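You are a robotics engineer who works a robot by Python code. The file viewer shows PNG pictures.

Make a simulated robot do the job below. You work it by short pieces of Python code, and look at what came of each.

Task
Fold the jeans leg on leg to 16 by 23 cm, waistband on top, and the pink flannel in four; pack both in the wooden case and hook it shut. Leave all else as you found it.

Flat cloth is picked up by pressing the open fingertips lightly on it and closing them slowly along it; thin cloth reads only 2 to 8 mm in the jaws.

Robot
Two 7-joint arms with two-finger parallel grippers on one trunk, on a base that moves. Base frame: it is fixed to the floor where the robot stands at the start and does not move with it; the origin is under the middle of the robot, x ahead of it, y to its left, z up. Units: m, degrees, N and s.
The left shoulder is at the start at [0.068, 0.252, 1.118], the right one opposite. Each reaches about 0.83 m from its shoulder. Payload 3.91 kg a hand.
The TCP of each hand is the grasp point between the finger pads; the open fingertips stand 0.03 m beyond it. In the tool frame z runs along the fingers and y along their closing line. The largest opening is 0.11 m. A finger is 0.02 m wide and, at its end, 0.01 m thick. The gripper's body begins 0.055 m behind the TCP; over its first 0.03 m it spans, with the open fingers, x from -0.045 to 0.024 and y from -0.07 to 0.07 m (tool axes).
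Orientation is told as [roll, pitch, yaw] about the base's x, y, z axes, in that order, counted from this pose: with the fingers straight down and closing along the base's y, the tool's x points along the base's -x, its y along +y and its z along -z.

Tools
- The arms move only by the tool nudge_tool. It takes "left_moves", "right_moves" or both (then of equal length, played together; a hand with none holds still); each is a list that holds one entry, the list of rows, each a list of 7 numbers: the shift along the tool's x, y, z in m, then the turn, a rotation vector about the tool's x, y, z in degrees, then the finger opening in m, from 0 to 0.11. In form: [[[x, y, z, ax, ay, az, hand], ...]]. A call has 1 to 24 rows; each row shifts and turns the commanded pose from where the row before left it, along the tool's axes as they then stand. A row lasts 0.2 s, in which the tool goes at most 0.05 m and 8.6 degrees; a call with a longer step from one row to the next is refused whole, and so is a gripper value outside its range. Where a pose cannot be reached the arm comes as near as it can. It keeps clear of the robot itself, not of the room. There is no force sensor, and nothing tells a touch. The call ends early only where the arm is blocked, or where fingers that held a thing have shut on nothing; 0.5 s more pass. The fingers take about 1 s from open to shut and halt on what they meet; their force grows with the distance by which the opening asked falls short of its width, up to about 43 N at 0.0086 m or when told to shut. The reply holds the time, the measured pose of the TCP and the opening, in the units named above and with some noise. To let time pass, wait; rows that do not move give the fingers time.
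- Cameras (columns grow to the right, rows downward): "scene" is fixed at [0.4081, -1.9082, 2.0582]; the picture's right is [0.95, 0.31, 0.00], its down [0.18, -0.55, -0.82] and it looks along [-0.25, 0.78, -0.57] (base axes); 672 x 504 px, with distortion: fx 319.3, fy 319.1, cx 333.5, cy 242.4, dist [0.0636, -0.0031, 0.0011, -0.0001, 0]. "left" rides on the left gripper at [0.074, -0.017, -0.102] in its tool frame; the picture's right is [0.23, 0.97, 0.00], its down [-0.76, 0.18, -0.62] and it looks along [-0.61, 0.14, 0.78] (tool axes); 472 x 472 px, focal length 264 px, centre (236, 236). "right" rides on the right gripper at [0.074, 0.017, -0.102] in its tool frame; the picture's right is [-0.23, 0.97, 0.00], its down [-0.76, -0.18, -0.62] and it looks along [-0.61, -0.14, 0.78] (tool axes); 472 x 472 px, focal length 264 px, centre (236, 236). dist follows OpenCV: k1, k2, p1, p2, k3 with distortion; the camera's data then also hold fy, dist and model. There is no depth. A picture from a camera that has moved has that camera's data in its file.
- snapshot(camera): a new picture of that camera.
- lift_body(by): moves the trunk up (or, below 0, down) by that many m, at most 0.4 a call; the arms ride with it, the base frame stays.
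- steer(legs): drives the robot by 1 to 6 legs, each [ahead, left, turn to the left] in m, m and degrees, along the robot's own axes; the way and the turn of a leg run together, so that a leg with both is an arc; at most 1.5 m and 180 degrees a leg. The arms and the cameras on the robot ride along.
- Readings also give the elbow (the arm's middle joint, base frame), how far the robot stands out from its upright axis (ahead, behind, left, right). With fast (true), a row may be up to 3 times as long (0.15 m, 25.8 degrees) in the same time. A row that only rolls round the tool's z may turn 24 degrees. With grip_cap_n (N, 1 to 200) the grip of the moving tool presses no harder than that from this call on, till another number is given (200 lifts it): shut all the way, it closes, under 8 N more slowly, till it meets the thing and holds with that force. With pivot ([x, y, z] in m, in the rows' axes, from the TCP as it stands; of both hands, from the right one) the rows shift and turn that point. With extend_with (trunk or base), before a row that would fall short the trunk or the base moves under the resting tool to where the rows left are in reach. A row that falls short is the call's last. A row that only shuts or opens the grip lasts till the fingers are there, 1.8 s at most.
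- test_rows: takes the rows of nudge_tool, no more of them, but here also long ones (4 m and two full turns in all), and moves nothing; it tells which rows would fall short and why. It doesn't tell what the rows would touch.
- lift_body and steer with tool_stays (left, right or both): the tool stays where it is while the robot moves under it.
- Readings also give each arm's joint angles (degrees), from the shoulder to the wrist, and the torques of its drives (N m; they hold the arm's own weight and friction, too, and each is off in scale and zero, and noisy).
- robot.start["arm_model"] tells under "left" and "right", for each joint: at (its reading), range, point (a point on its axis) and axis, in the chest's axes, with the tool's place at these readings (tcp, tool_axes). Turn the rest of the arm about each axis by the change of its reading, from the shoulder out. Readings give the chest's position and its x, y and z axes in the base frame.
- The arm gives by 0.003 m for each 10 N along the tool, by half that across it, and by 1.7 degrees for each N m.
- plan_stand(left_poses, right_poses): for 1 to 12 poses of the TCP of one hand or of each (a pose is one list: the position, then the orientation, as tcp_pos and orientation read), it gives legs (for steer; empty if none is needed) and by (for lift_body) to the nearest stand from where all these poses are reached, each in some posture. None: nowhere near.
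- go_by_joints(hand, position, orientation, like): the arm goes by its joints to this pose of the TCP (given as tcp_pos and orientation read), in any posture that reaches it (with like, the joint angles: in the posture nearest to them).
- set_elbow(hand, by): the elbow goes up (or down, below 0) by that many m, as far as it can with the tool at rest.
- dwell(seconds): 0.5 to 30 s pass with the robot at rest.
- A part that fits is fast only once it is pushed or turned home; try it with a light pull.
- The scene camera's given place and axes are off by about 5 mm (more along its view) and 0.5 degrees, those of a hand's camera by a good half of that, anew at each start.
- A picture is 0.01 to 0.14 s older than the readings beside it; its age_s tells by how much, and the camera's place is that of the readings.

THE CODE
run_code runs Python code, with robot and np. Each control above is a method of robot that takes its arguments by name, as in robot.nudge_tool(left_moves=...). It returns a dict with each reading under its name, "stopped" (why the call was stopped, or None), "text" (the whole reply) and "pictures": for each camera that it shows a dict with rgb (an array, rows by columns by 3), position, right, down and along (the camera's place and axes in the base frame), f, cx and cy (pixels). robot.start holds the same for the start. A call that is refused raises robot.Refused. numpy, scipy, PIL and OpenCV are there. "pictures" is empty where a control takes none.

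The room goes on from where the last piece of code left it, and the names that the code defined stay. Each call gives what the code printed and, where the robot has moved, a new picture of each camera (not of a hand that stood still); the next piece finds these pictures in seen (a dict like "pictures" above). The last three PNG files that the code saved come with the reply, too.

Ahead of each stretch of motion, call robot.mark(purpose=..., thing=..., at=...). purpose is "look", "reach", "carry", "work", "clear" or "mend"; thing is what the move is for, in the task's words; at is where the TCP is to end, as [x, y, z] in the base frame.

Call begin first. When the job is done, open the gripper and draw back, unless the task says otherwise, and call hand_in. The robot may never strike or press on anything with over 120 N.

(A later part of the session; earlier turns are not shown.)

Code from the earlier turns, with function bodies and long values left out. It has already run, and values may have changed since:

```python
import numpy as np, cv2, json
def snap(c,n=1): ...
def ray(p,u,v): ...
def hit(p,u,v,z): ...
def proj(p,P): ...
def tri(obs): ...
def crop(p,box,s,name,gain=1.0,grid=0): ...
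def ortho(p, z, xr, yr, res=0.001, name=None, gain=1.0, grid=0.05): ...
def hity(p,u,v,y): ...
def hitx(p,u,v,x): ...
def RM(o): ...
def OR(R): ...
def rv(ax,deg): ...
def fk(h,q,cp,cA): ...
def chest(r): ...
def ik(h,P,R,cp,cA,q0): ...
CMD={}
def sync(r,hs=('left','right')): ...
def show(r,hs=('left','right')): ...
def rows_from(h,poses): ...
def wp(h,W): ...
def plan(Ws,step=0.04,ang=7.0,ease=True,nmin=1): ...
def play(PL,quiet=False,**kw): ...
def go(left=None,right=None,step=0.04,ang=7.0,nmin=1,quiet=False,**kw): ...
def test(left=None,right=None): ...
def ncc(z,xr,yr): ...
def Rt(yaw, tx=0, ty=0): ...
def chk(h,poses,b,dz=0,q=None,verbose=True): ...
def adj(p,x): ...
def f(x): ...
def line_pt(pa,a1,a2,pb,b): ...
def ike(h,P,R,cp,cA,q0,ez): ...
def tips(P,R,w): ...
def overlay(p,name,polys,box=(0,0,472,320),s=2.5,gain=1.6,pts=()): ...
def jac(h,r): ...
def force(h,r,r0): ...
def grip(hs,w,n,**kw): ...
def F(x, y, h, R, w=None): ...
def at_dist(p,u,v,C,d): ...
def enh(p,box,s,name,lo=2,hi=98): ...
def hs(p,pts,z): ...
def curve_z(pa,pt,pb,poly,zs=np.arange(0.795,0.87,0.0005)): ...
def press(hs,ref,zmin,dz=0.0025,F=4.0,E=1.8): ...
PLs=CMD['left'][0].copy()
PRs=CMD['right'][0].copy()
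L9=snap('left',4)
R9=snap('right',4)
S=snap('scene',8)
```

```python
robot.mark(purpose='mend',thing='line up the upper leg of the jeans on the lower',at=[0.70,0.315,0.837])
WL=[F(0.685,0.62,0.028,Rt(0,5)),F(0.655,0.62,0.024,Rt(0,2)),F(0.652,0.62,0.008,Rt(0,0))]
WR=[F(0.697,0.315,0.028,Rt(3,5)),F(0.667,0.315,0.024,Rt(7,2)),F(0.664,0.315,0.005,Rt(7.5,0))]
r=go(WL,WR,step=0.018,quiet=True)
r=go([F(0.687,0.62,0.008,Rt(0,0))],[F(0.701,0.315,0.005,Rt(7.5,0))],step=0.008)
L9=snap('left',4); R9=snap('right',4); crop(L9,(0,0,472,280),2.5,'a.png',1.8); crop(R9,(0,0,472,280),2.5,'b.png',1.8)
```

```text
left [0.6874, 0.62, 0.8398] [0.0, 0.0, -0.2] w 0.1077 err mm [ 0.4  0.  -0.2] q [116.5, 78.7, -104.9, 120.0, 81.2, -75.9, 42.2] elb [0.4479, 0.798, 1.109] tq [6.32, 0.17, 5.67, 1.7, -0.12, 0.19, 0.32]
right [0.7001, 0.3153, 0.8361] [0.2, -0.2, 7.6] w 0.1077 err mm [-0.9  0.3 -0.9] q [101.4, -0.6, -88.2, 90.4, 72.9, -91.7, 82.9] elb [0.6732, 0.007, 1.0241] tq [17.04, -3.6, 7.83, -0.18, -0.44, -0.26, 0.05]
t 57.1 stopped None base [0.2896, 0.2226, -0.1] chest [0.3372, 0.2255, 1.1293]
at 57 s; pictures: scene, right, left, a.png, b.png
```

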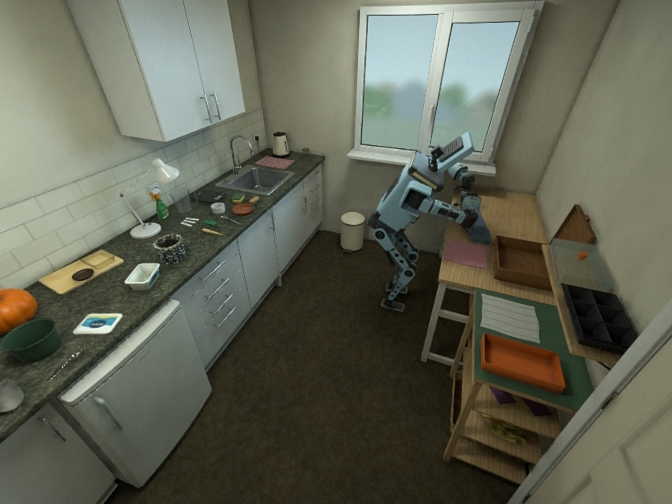

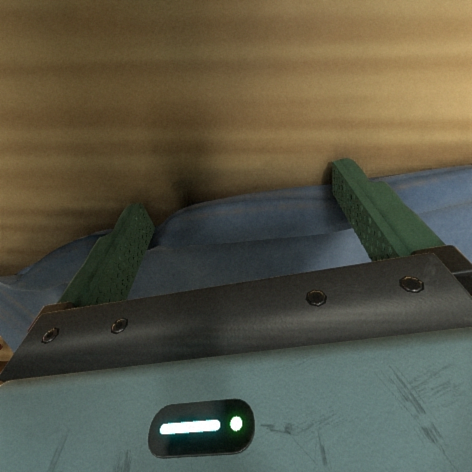

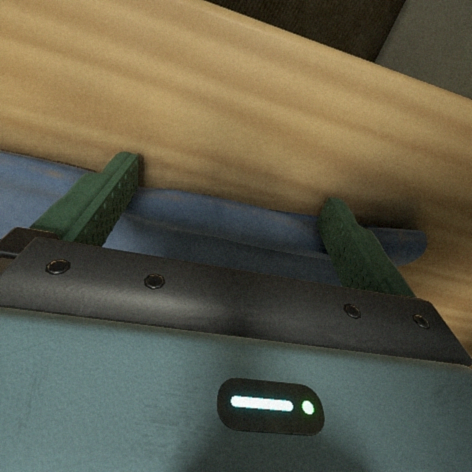

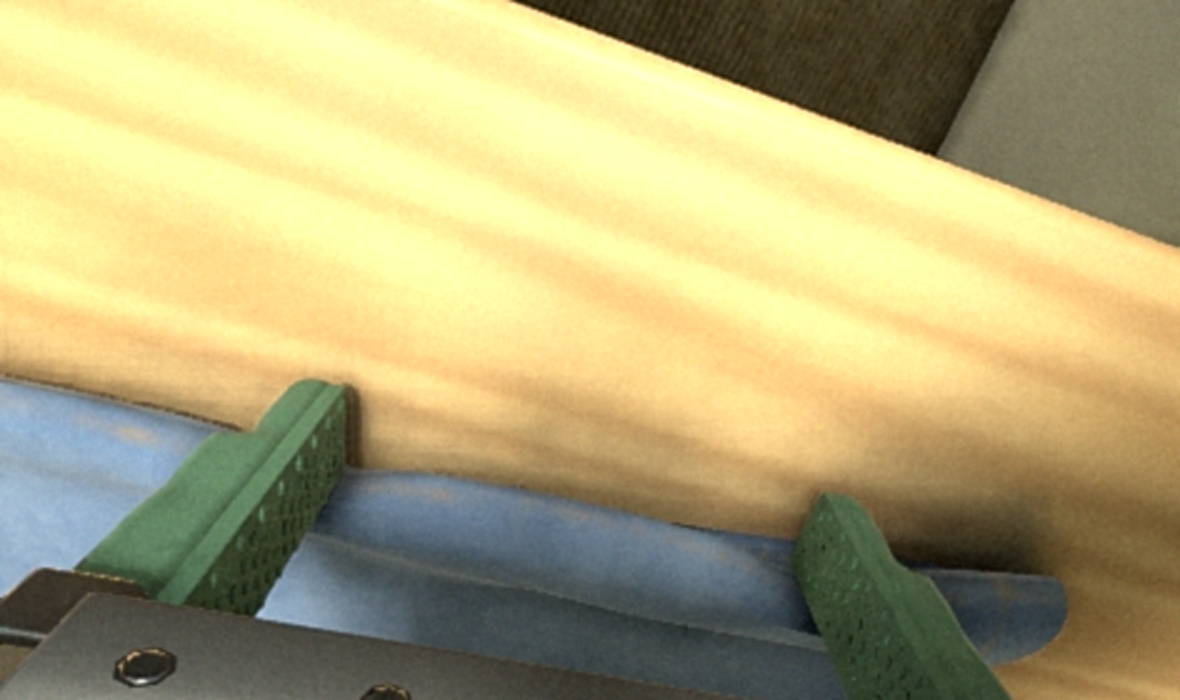

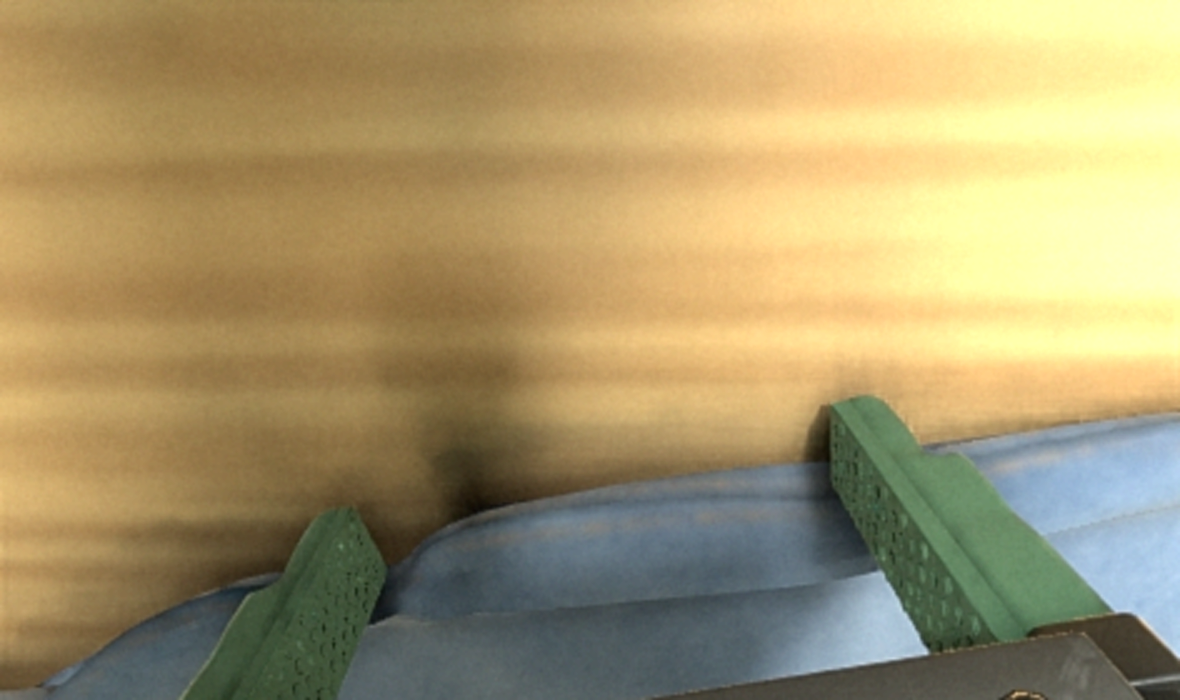

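```python
WL=[F(0.686,0.62,0.019,Rt(0,0)),F(0.74,0.62,0.019,Rt(0,0))]
WR=[F(0.700,0.315,0.017,Rt(7.5,0)),F(0.76,0.315,0.017,Rt(4,0))]
r=go(WL,WR,step=0.009)
L9=snap('left',4); R9=snap('right',4); crop(L9,(0,0,472,280),2.5,'a.png',1.8); crop(R9,(0,0,472,280),2.5,'b.png',1.8)
```

```text
left [0.7401, 0.6194, 0.8508] [0.0, -0.1, -0.2] w 0.1074 err mm [ 0.1 -0.6 -0.2] q [116.6, 71.5, -101.7, 109.7, 84.8, -77.6, 38.6] elb [0.4881, 0.784, 1.1092] tq [7.97, 0.35, 6.2, 1.69, -0.05, 0.28, 0.27]
right [0.7594, 0.3151, 0.8483] [-0.1, 0.0, 4.0] w 0.1077 err mm [-0.6  0.1 -0.7] q [104.1, -2.5, -86.3, 77.9, 75.2, -91.2, 75.8] elb [0.6761, 0.0181, 1.04] tq [18.22, -2.75, 7.85, -0.31, -0.28, -0.19, 0.1]
t 59.5 stopped None base [0.2897, 0.2226, -0.1] chest [0.3373, 0.2255, 1.1288]
at 60 s; pictures: scene, right, left, a.png, b.png
```

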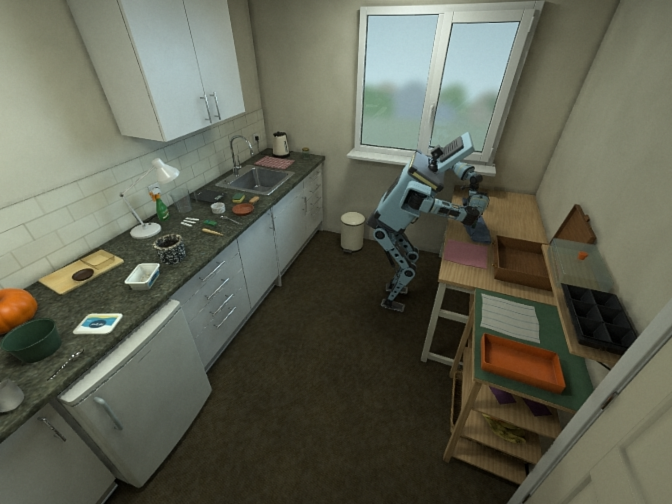

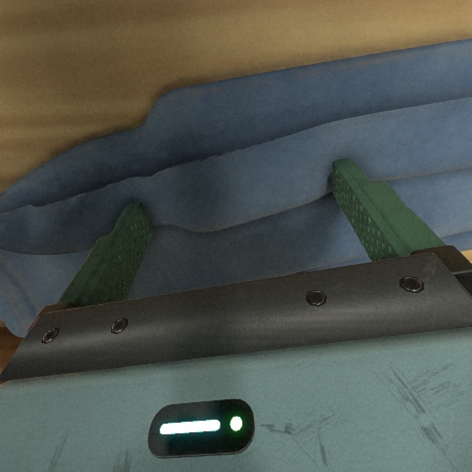

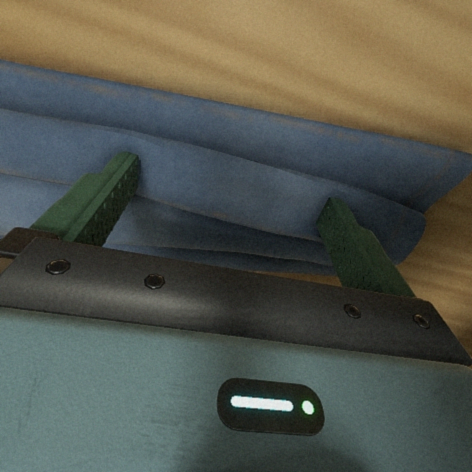

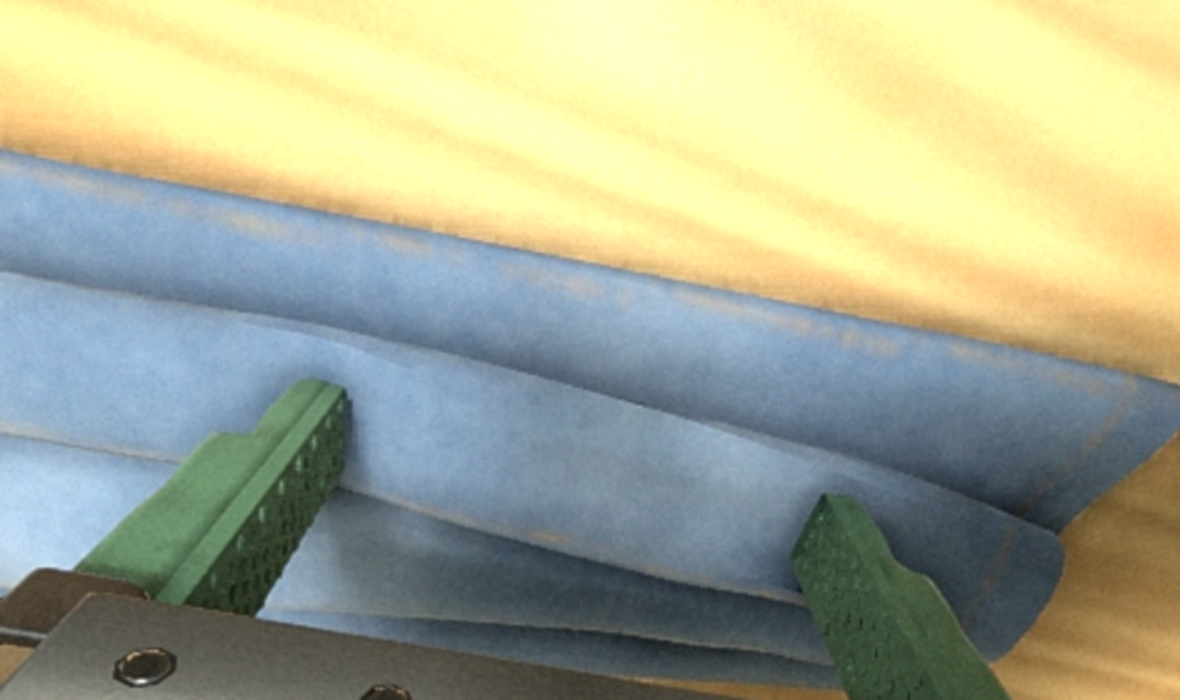

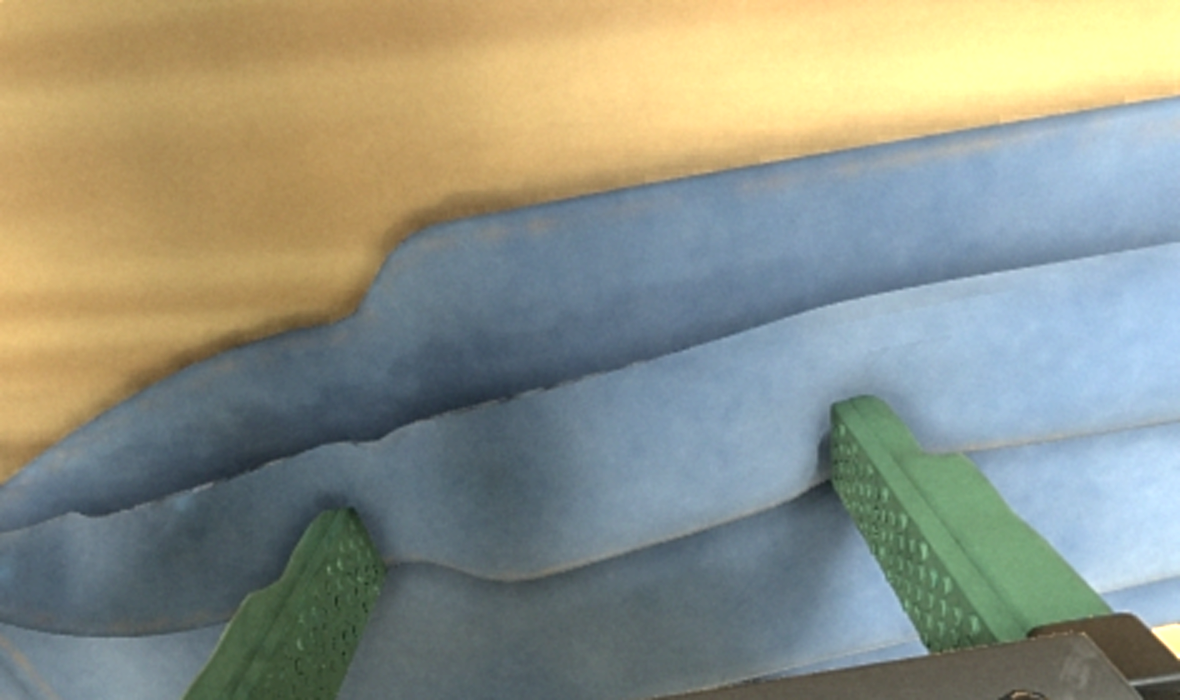

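```python
robot.mark(purpose='mend',thing='turned-back outer seam of the jeans',at=[0.70,0.315,0.847])
WL=[F(0.73,0.62,0.016,Rt(0,0)),F(0.695,0.62,0.017,Rt(0,0))]
WR=[F(0.75,0.315,0.014,Rt(4,0)),F(0.708,0.315,0.015,Rt(6,0))]
r=go(WL,WR,step=0.009)
L9=snap('left',4); R9=snap('right',4); crop(L9,(0,0,472,280),2.5,'a.png',1.8); crop(R9,(0,0,472,280),2.5,'b.png',1.8)
```

```text
left [0.6951, 0.6201, 0.8484] [0.0, -0.1, -0.1] w 0.1077 err mm [ 0.1  0.1 -0.6] q [115.2, 78.1, -101.5, 118.9, 82.2, -77.6, 41.6] elb [0.4521, 0.7968, 1.1082] tq [6.67, -0.03, 5.89, 1.23, 0.08, 0.1, 0.22]
right [0.708, 0.3147, 0.8466] [0.0, 0.2, 5.8] w 0.1077 err mm [ 0.  -0.3 -0.4] q [102.2, -0.8, -86.9, 89.1, 74.0, -93.0, 83.3] elb [0.6751, 0.008, 1.029] tq [16.55, -3.78, 7.76, -0.58, -0.2, -0.21, -0.03]
t 61.4 stopped None base [0.2896, 0.2226, -0.1] chest [0.3373, 0.2255, 1.1288]
at 62 s; pictures: scene, right, left, a.png, b.png
```

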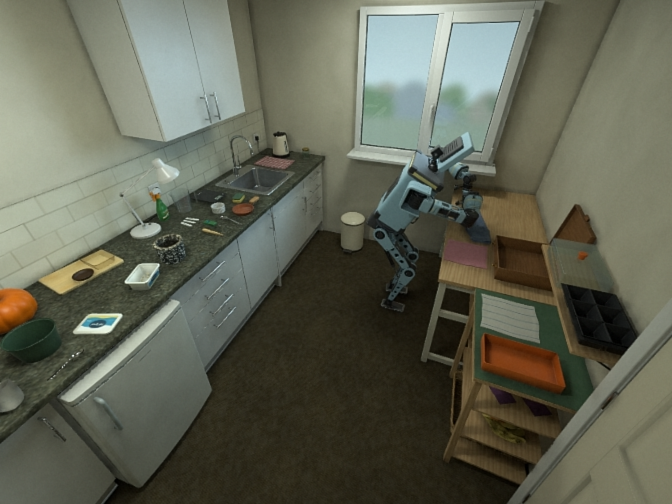

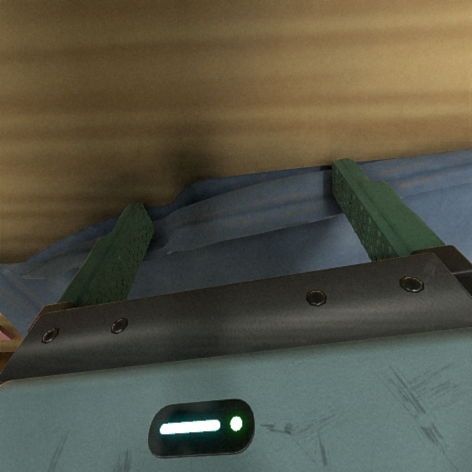

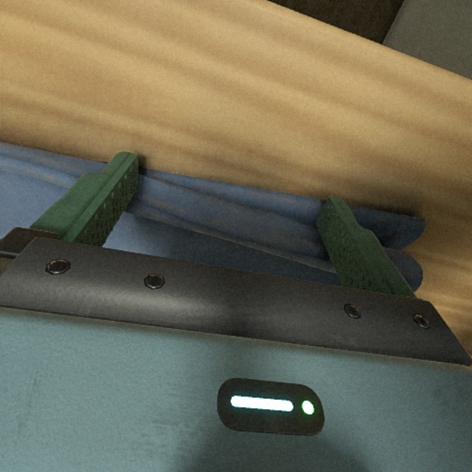

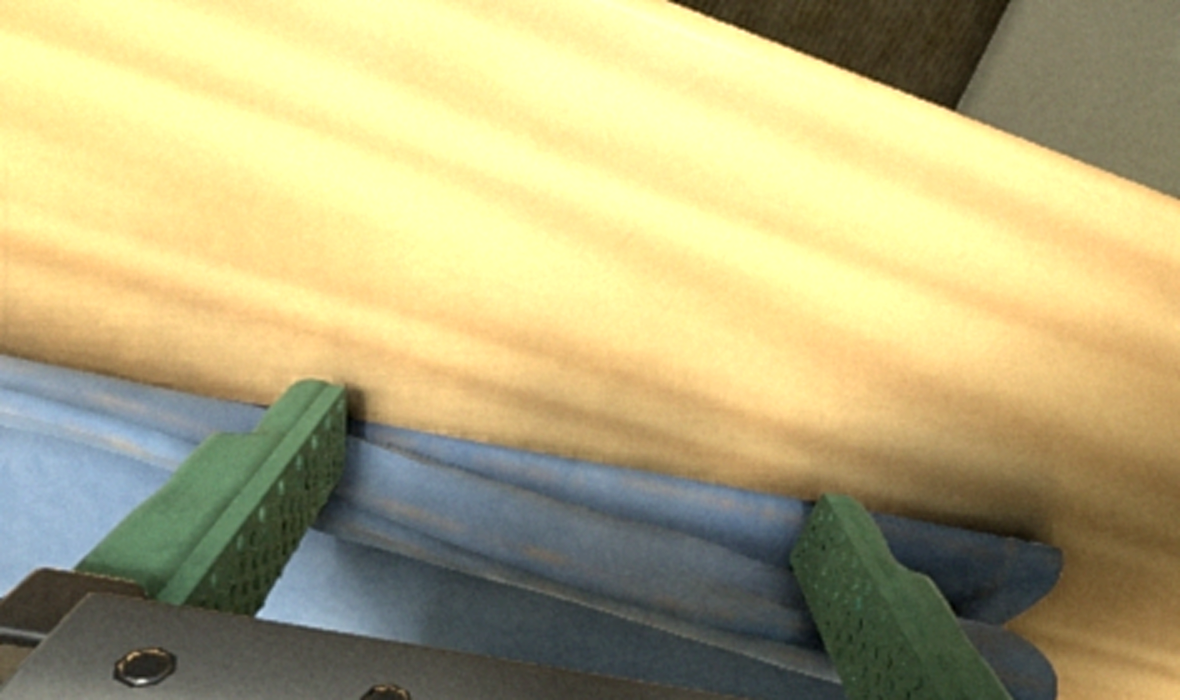

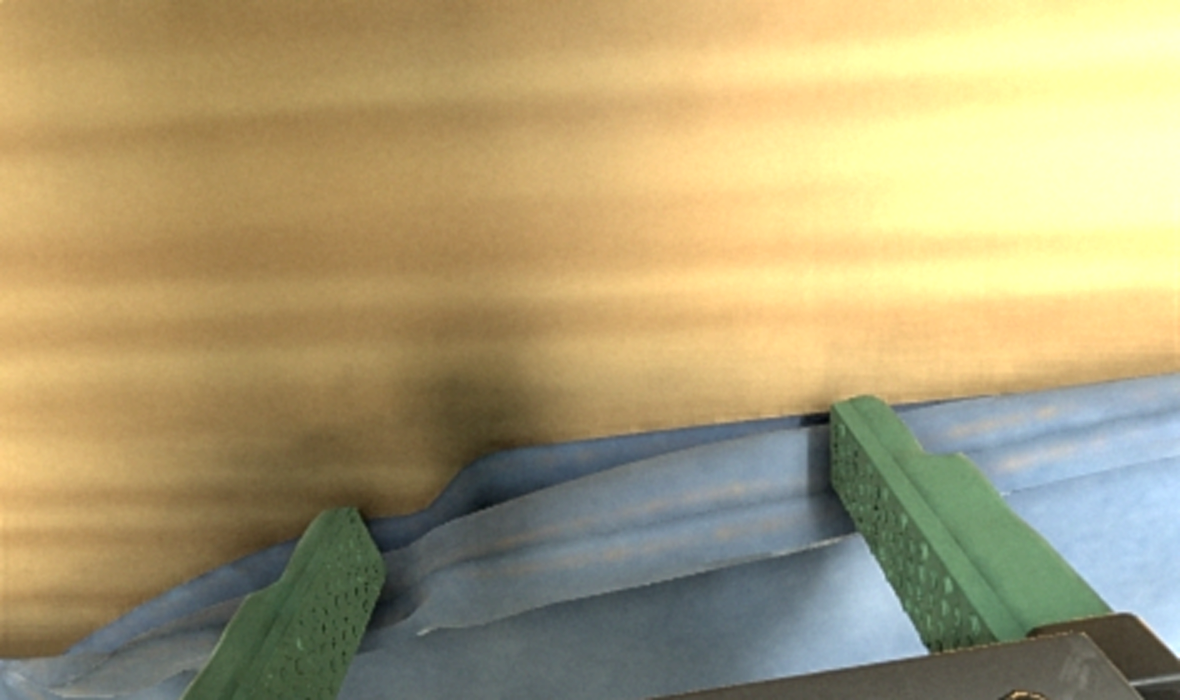

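```python
WL=[F(0.662,0.62,0.019,Rt(0,0))]
WR=[F(0.672,0.315,0.017,Rt(6,0))]
r=go(WL,WR,step=0.009)
L9=snap('left',4); R9=snap('right',4); crop(L9,(0,0,472,280),2.5,'a.png',1.8); crop(R9,(0,0,472,280),2.5,'b.png',1.8)
S=snap('scene',8); crop(S,(440,170,520,260),11,'c.png',1.5)
```

```text
left [0.6623, 0.6199, 0.8499] [0.0, -0.1, -0.1] w 0.1077 err mm [ 0.3 -0.1 -1.1] q [114.3, 82.9, -101.2, 125.4, 80.6, -78.0, 43.3] elb [0.424, 0.804, 1.109] tq [5.4, -0.01, 5.29, 1.76, 0.11, 0.13, 0.21]
right [0.6713, 0.3153, 0.8481] [0.0, 0.2, 5.8] w 0.1077 err mm [-0.7  0.3 -0.9] q [102.0, -0.6, -88.1, 96.0, 74.2, -93.6, 90.0] elb [0.6739, 0.0073, 1.027] tq [16.4, -4.04, 7.9, -0.51, -0.13, -0.31, 0.07]
t 63.1 stopped None base [0.2897, 0.2226, -0.1] chest [0.3373, 0.2255, 1.1288]
at 63 s; pictures: scene, right, left, a.png, b.png, c.png
```

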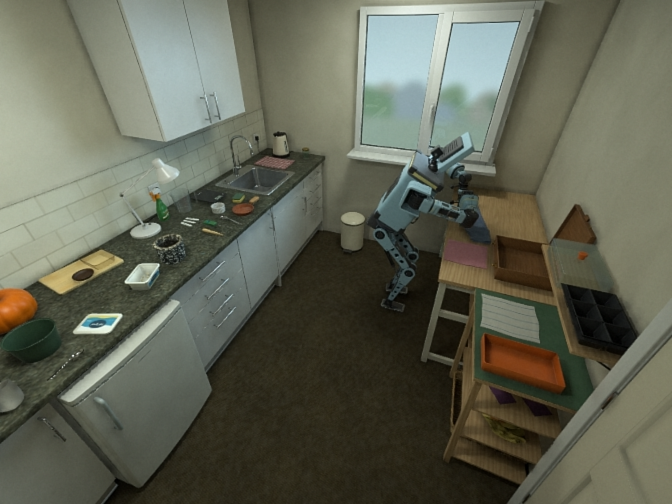

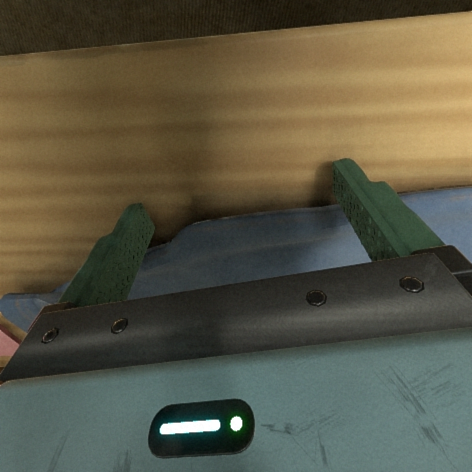

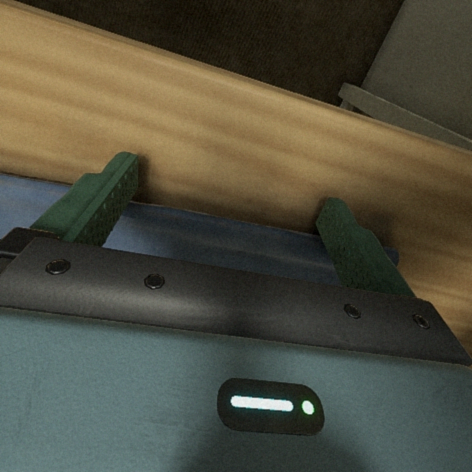

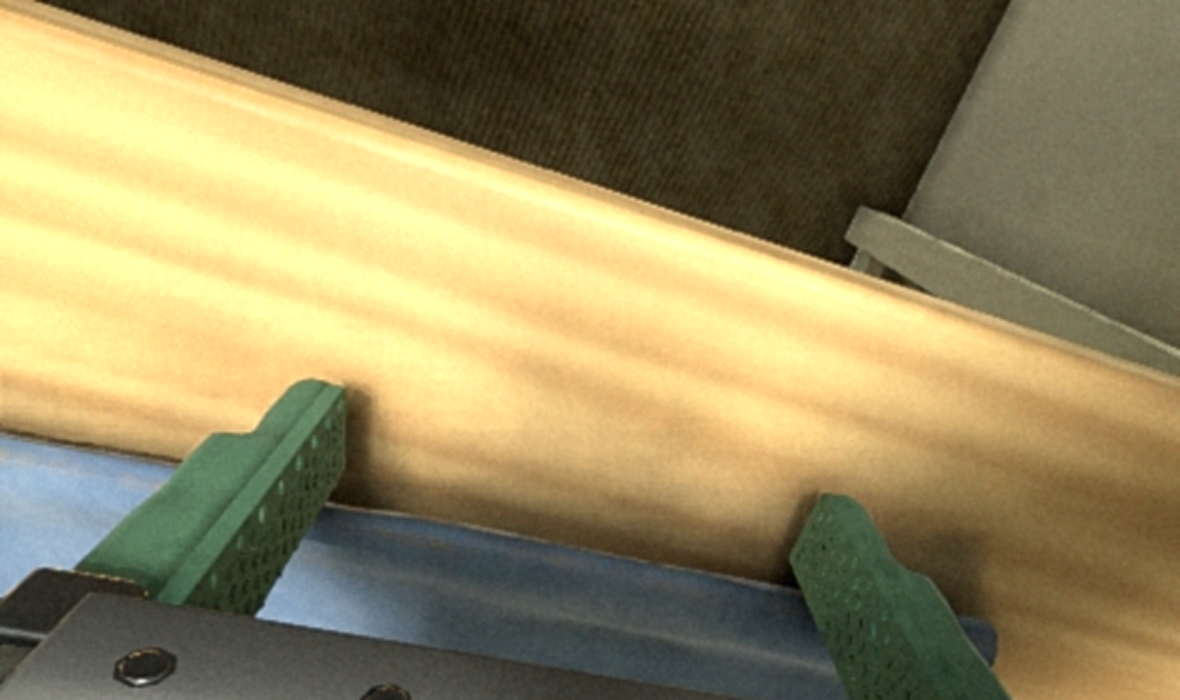

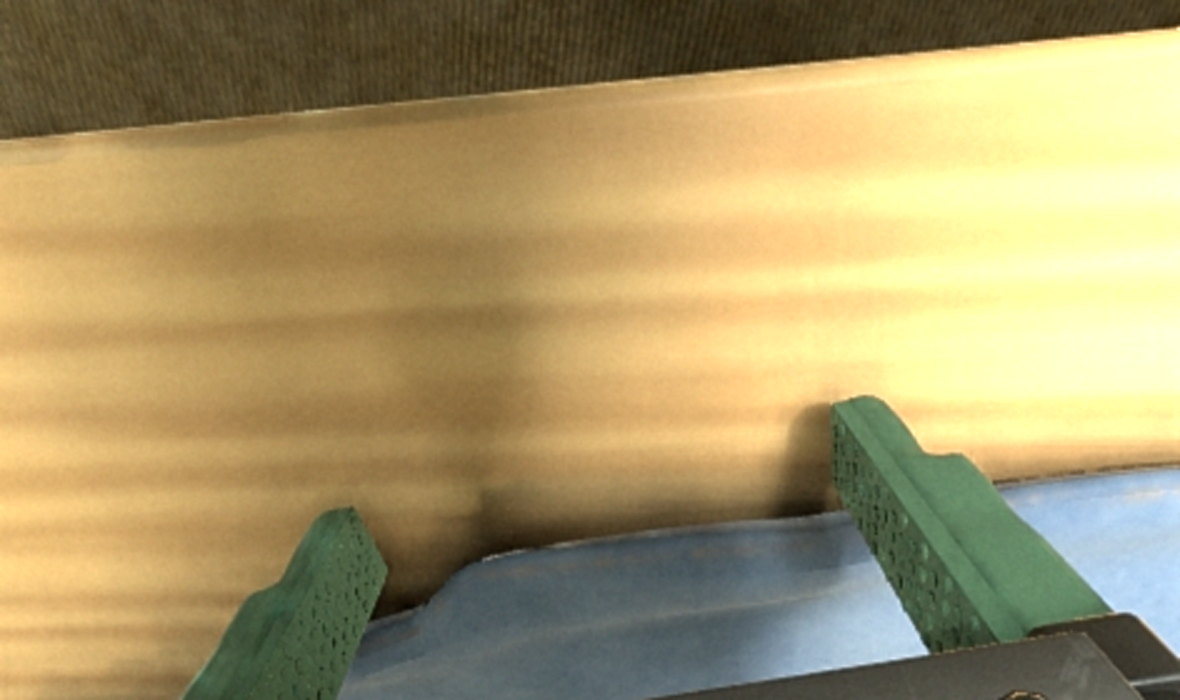

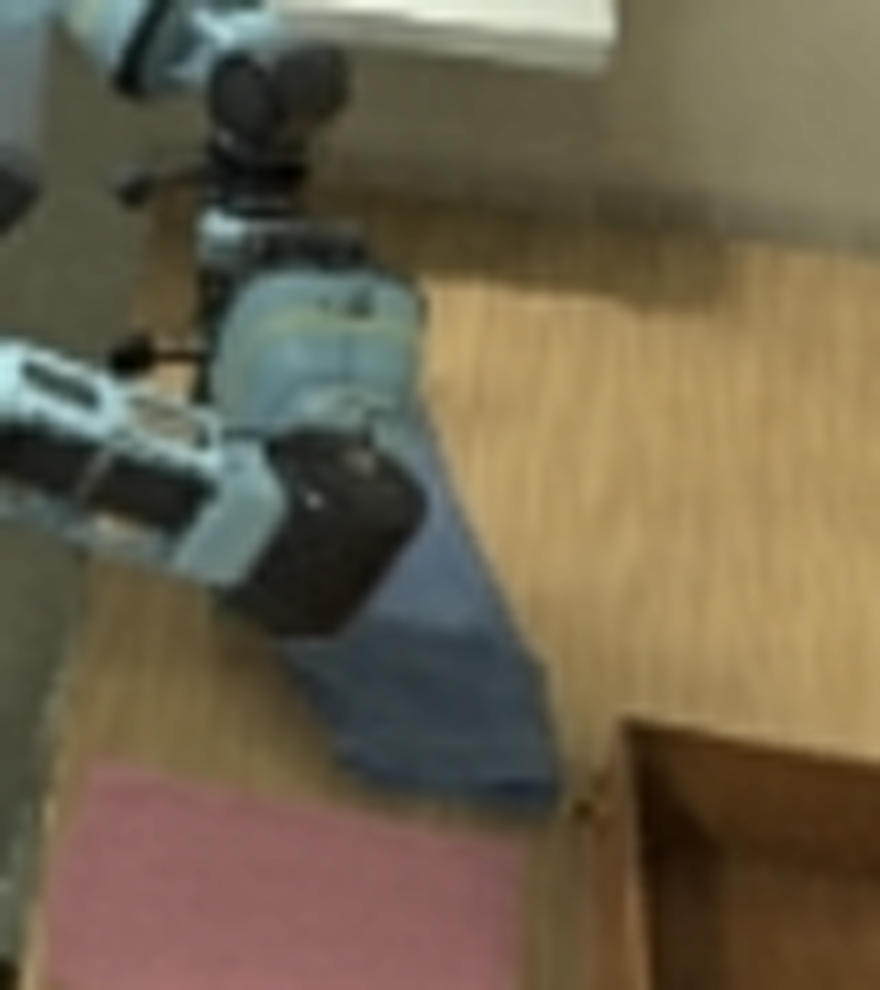

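```python
print('L',hs(L9,[(0,174),(135,203),(310,234),(398,250)],0.812)); print('R',hs(R9,[(168,242),(195,223),(330,205),(470,186)],0.812))
robot.mark(purpose='reach',thing='cuffs and waistband of the jeans',at=[0.74,0.64,0.98])
WL=[F(0.665,0.62,0.05,Rt(0,0),0.10),F(0.745,0.63,0.16,Rt(0,0),0.085)]
WR=[F(0.675,0.31,0.05,Rt(5,0),0.10),F(0.765,0.23,0.16,Rt(0,0),0.085)]
r=go(WL,WR)
L10=snap('left',8); R10=snap('right',8)
a=ortho(L10,0.815,(0.62,0.95),(0.08,0.80),0.0006,'a.png',1.6); b=ortho(R10,0.815,(0.62,0.95),(0.08,0.80),0.0006,'b.png',1.6)
```

```text
L [(0.685, 0.485), (0.687, 0.561), (0.685, 0.677), (0.685, 0.744)]
R [(0.704, 0.265), (0.69, 0.287), (0.687, 0.372), (0.684, 0.452)]
left [0.7452, 0.6298, 0.9915] [0.1, -0.1, -0.3] w 0.0867 err mm [ 0.2 -0.2 -0.5] q [130.9, 72.4, -94.4, 108.5, 95.9, -96.1, 35.9] elb [0.481, 0.7859, 1.1461] tq [8.41, -1.69, 6.37, -0.01, -0.08, 0.2, 0.29]
right [0.7643, 0.23, 0.9914] [0.2, 0.0, 0.1] w 0.0867 err mm [-0.7  0.  -0.6] q [118.5, 11.6, -79.8, 92.4, 90.7, -100.1, 80.8] elb [0.687, -0.0642, 1.1258] tq [18.67, -1.61, 7.99, -2.09, -0.25, -0.35, 0.1]
t 64.9 stopped None base [0.2896, 0.2226, -0.1] chest [0.3372, 0.2255, 1.1291]
at 65 s; pictures: scene, right, left, a.png, b.png
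```

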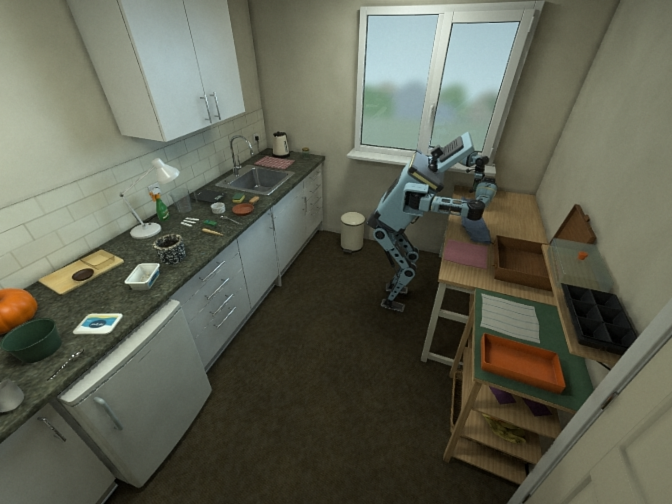

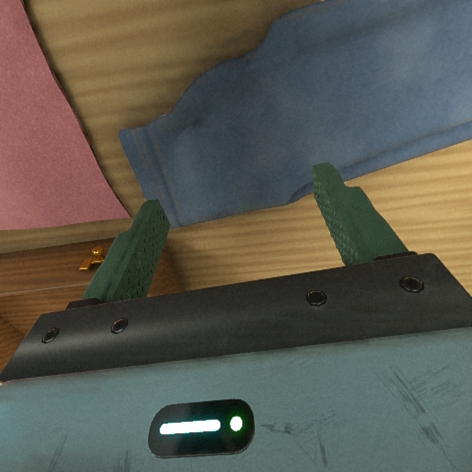

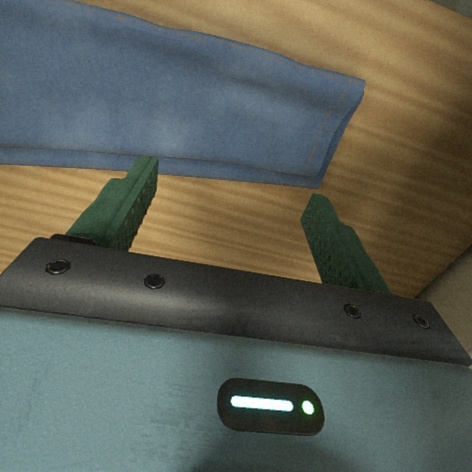

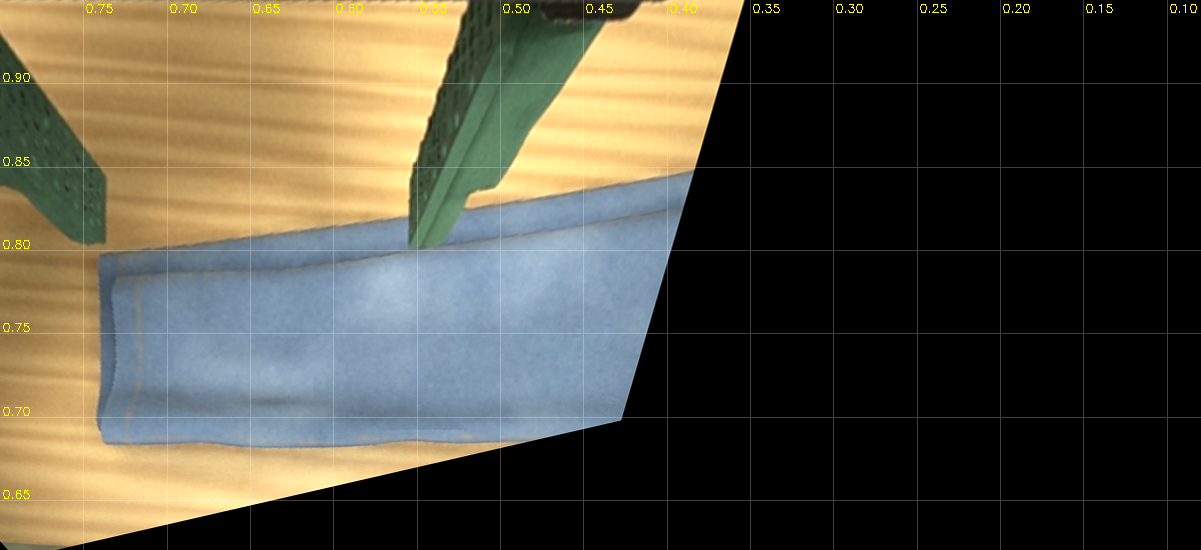

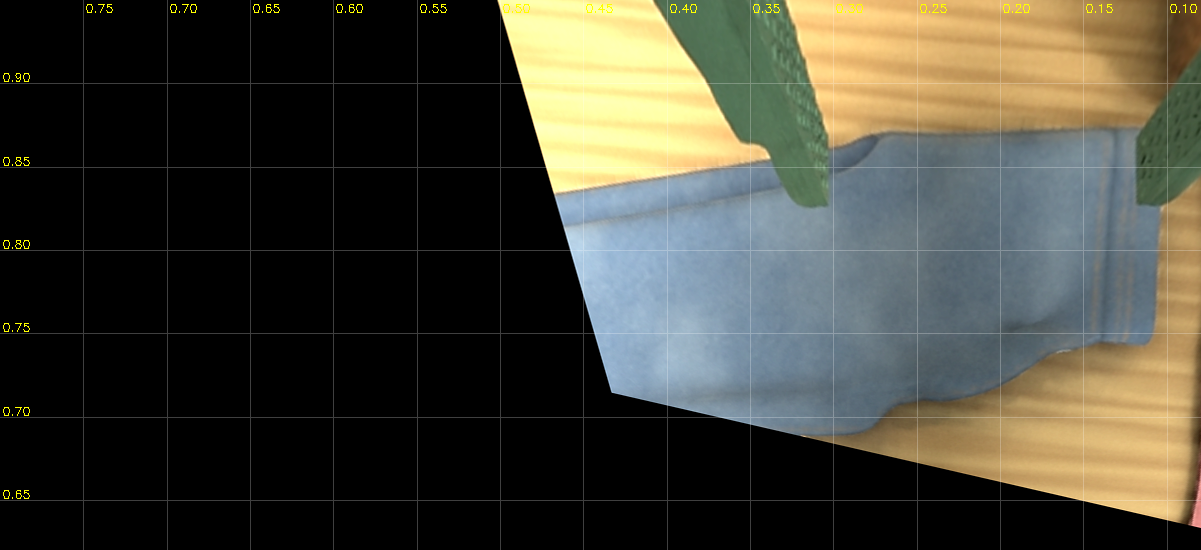

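```python
robot.mark(purpose='mend',thing='line up the upper leg of the jeans on the lower',at=[0.815,0.335,0.84])
WL=[F(0.762,0.575,0.03,Rt(5,0),0.11),([0.762,0.575,0.8415],)]
WR=[F(0.795,0.335,0.03,Rt(5,0),0.11),([0.795,0.335,0.8395],)]
r=go(WL,WR,step=0.03,quiet=True)
r=go([([0.782,0.575,0.8415],)],[([0.817,0.335,0.8395],)],step=0.006)
L9=snap('left',4); R9=snap('right',4); crop(L9,(0,0,472,280),2.5,'a.png',1.8); crop(R9,(0,0,472,280),2.5,'b.png',1.8)
```

```text
left [0.7821, 0.575, 0.8416] [-0.2, 0.1, 4.9] w 0.1077 err mm [0.1 0.  0.1] q [115.7, 61.0, -101.7, 102.6, 85.8, -76.5, 47.1] elb [0.5408, 0.7541, 1.1049] tq [10.17, -0.24, 6.21, 0.68, -0.06, 0.29, 0.21]
right [0.8165, 0.3351, 0.8393] [0.0, 0.0, 4.9] w 0.1077 err mm [-0.5  0.1 -0.2] q [106.8, -10.7, -89.2, 56.0, 79.0, -86.1, 62.1] elb [0.6702, 0.0651, 1.055] tq [20.0, -2.6, 6.66, -0.99, -0.39, -0.29, 0.16]
t 68.4 stopped None base [0.2897, 0.2226, -0.1] chest [0.3373, 0.2254, 1.1286]
at 68 s; pictures: scene, right, left, a.png, b.png
```

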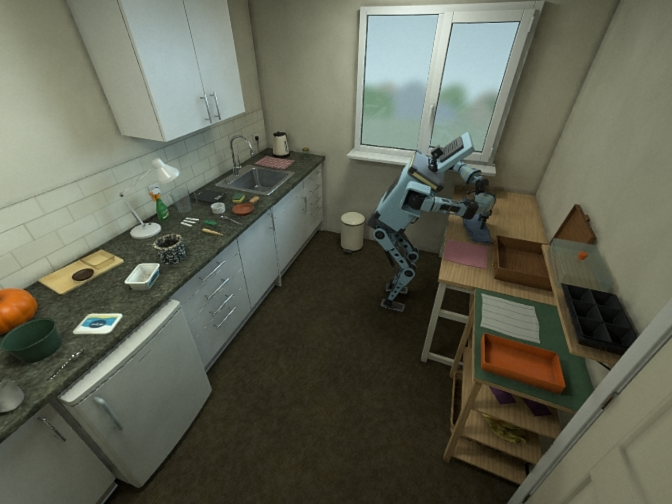

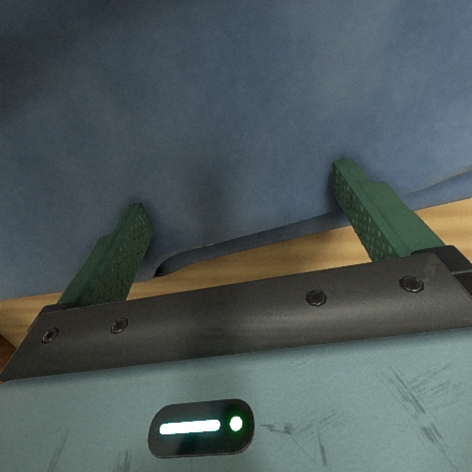

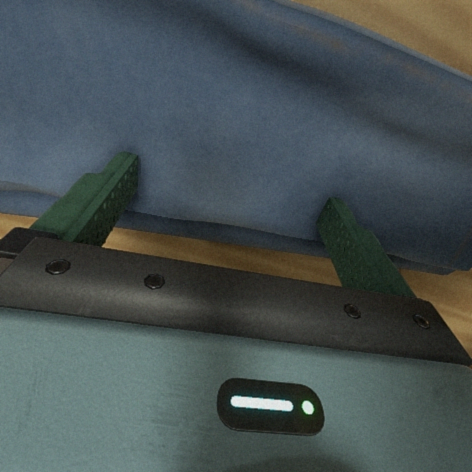

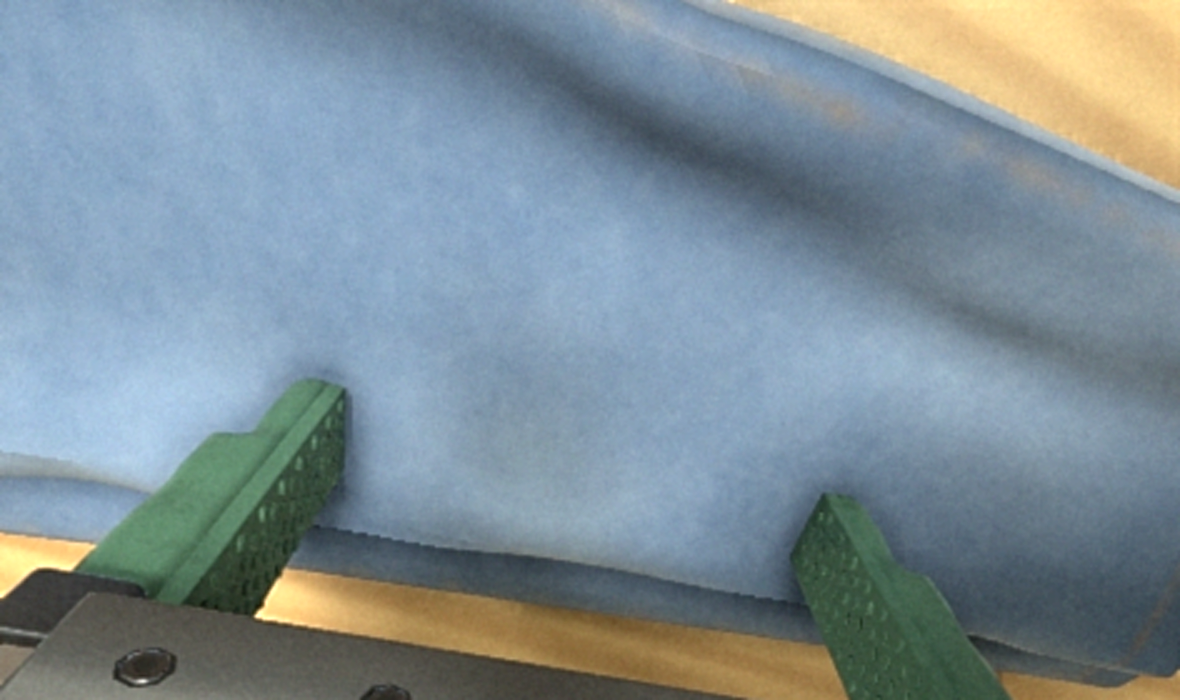

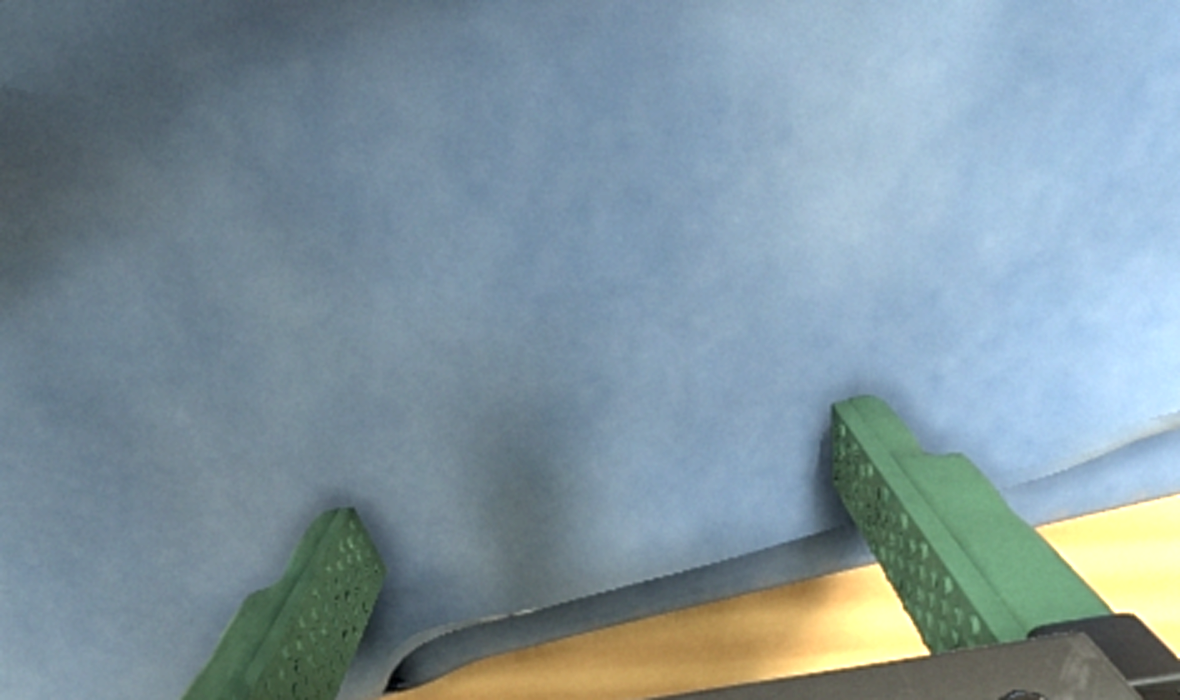

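```python
b=(0.26,0.10)
path=[F(0.75,0.60,0.12,Rt(0)),F(0.745,0.72,0.005,Rt(0,0,-3)),F(0.75,0.62,0.105,Rt(0,0,12)),F(0.76,0.48,0.10,Rt(0,0,35)),F(0.77,0.42,0.03,Rt(0,0,45)),F(0.78,0.33,0.10,Rt(0,0,20)),F(0.81,0.125,0.005,Rt(0,0,3)),F(0.80,0.22,0.13,Rt(0,0,-12)),F(0.79,0.40,0.14,Rt(0,0,-35)),F(0.785,0.49,0.05,Rt(0,0,-45))]
chk('left',[(p,R) for p,R,_ in path],b)
chk('right',[((0.70,0.0,1.0),Rt(0)),((0.66,-0.12,1.0),Rt(0))],b)
```

```text
left [0.75 0.6  0.95] e0.0 [126.  74. -96.  92.  92. -92.  18.] [0.45 0.66 1.13]
left [0.74 0.72 0.84] e0.0 [112.  73. -99.  66.  98. -76.  -8.] [0.45 0.66 1.1 ]
left [0.75 0.61 0.94] e0.0 [124.  73. -96.  95.  80. -93.  22.] [0.45 0.66 1.13]
left [0.76 0.46 0.93] e0.0 [ 123.   50. -102.  106.   70. -110.   54.] [0.57 0.59 1.13]
left [0.77 0.4  0.85] e0.0 [ 114.   34. -107.   98.   65. -112.   64.] [0.62 0.51 1.09]
left [0.78 0.32 0.93] e0.0 [ 118.   35.  -92.   99.   81. -106.   63.] [0.62 0.52 1.12]
left [0.81 0.12 0.84] e0.0 [107.  10. -89.  75.  78. -89.  66.] [0.66 0.38 1.05]
left [0.8  0.23 0.96] e0.0 [112.  34. -76.  95.  91. -90.  60.] [0.62 0.51 1.09]
left [0.79 0.42 0.97] e0.0 [100.  62. -64.  91. 113. -84.  27.] [0.5  0.63 1.07]
left [0.78 0.51 0.87] e0.0 [ 86.  65. -62.  72. 123. -83.  -1.] [0.48 0.64 1.04]
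right [0.7 0.  1. ] e0.0 [ 119.   30.  -78.  112.   95. -101.   83.] [ 0.63 -0.29  1.13]
right [ 0.66 -0.12  1.  ] e0.0 [ 118.   53.  -75.  127.   98. -102.   75.] [ 0.55 -0.4   1.12]
at 68 s; pictures: none, as the robot has not moved
```

```python
robot.mark(purpose='reach',thing='cuffs of the jeans',at=[0.748,0.718,0.90])
WL=[([0.782,0.577,0.875],),([0.755,0.62,0.935],Rt(0),0.06)]
WR=[([0.815,0.33,0.875],),([0.70,0.03,1.02],Rt(0),0.06)]
r=go(WL,WR,quiet=True)
r=robot.steer(legs=[[-0.03,-0.122,0]],tool_stays='left'); sync(r); show(r)
r=go([([0.748,0.718,0.895],Rt(0,0,-3),0.05)])
L11=snap('left',8); R11=snap('right',6)
P,R,w=CMD['left']; overlay(L11,'a.png',tips(np.r_[P[:2],0.837],R,w),gain=1.8)
ortho(L11,0.815,(0.62,0.95),(0.45,0.85),0.0005,'b.png',1.6)
```

```text
left [0.7554, 0.6197, 0.9342] [-0.2, -0.1, -0.1] w 0.0594 err mm [0. 0. 0.] q [123.6, 73.1, -96.1, 87.1, 91.8, -89.0, 13.8] elb [0.45, 0.6649, 1.1281] tq [9.23, -1.09, 6.38, 0.76, -0.02, 0.19, 0.32]
right [0.6695, -0.0927, 1.0193] [0.2, 0.1, 0.1] w 0.06 err mm [0. 0. 0.] q [119.4, 47.6, -74.3, 122.6, 99.9, -103.3, 76.2] elb [0.5709, -0.375, 1.133] tq [14.75, -1.7, 7.2, -2.79, -0.22, -0.28, 0.08]
t 74.5 stopped None base [0.2572, 0.1035, 0.2] chest [0.3071, 0.1031, 1.1293]
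left [0.7477, 0.7176, 0.8948] [-3.1, 0.1, -0.1] w 0.0489 err mm [-0.3 -0.4 -0.2] q [116.9, 73.6, -94.8, 67.6, 95.0, -84.7, -6.5] elb [0.4469, 0.6651, 1.114] tq [9.1, 0.06, 5.89, -0.18, 0.0, 0.08, 0.22]
t 75.9 stopped None base [0.2572, 0.1033, 0.2] chest [0.3071, 0.1027, 1.1293]
at 76 s; pictures: scene, right, left, a.png, b.png
```

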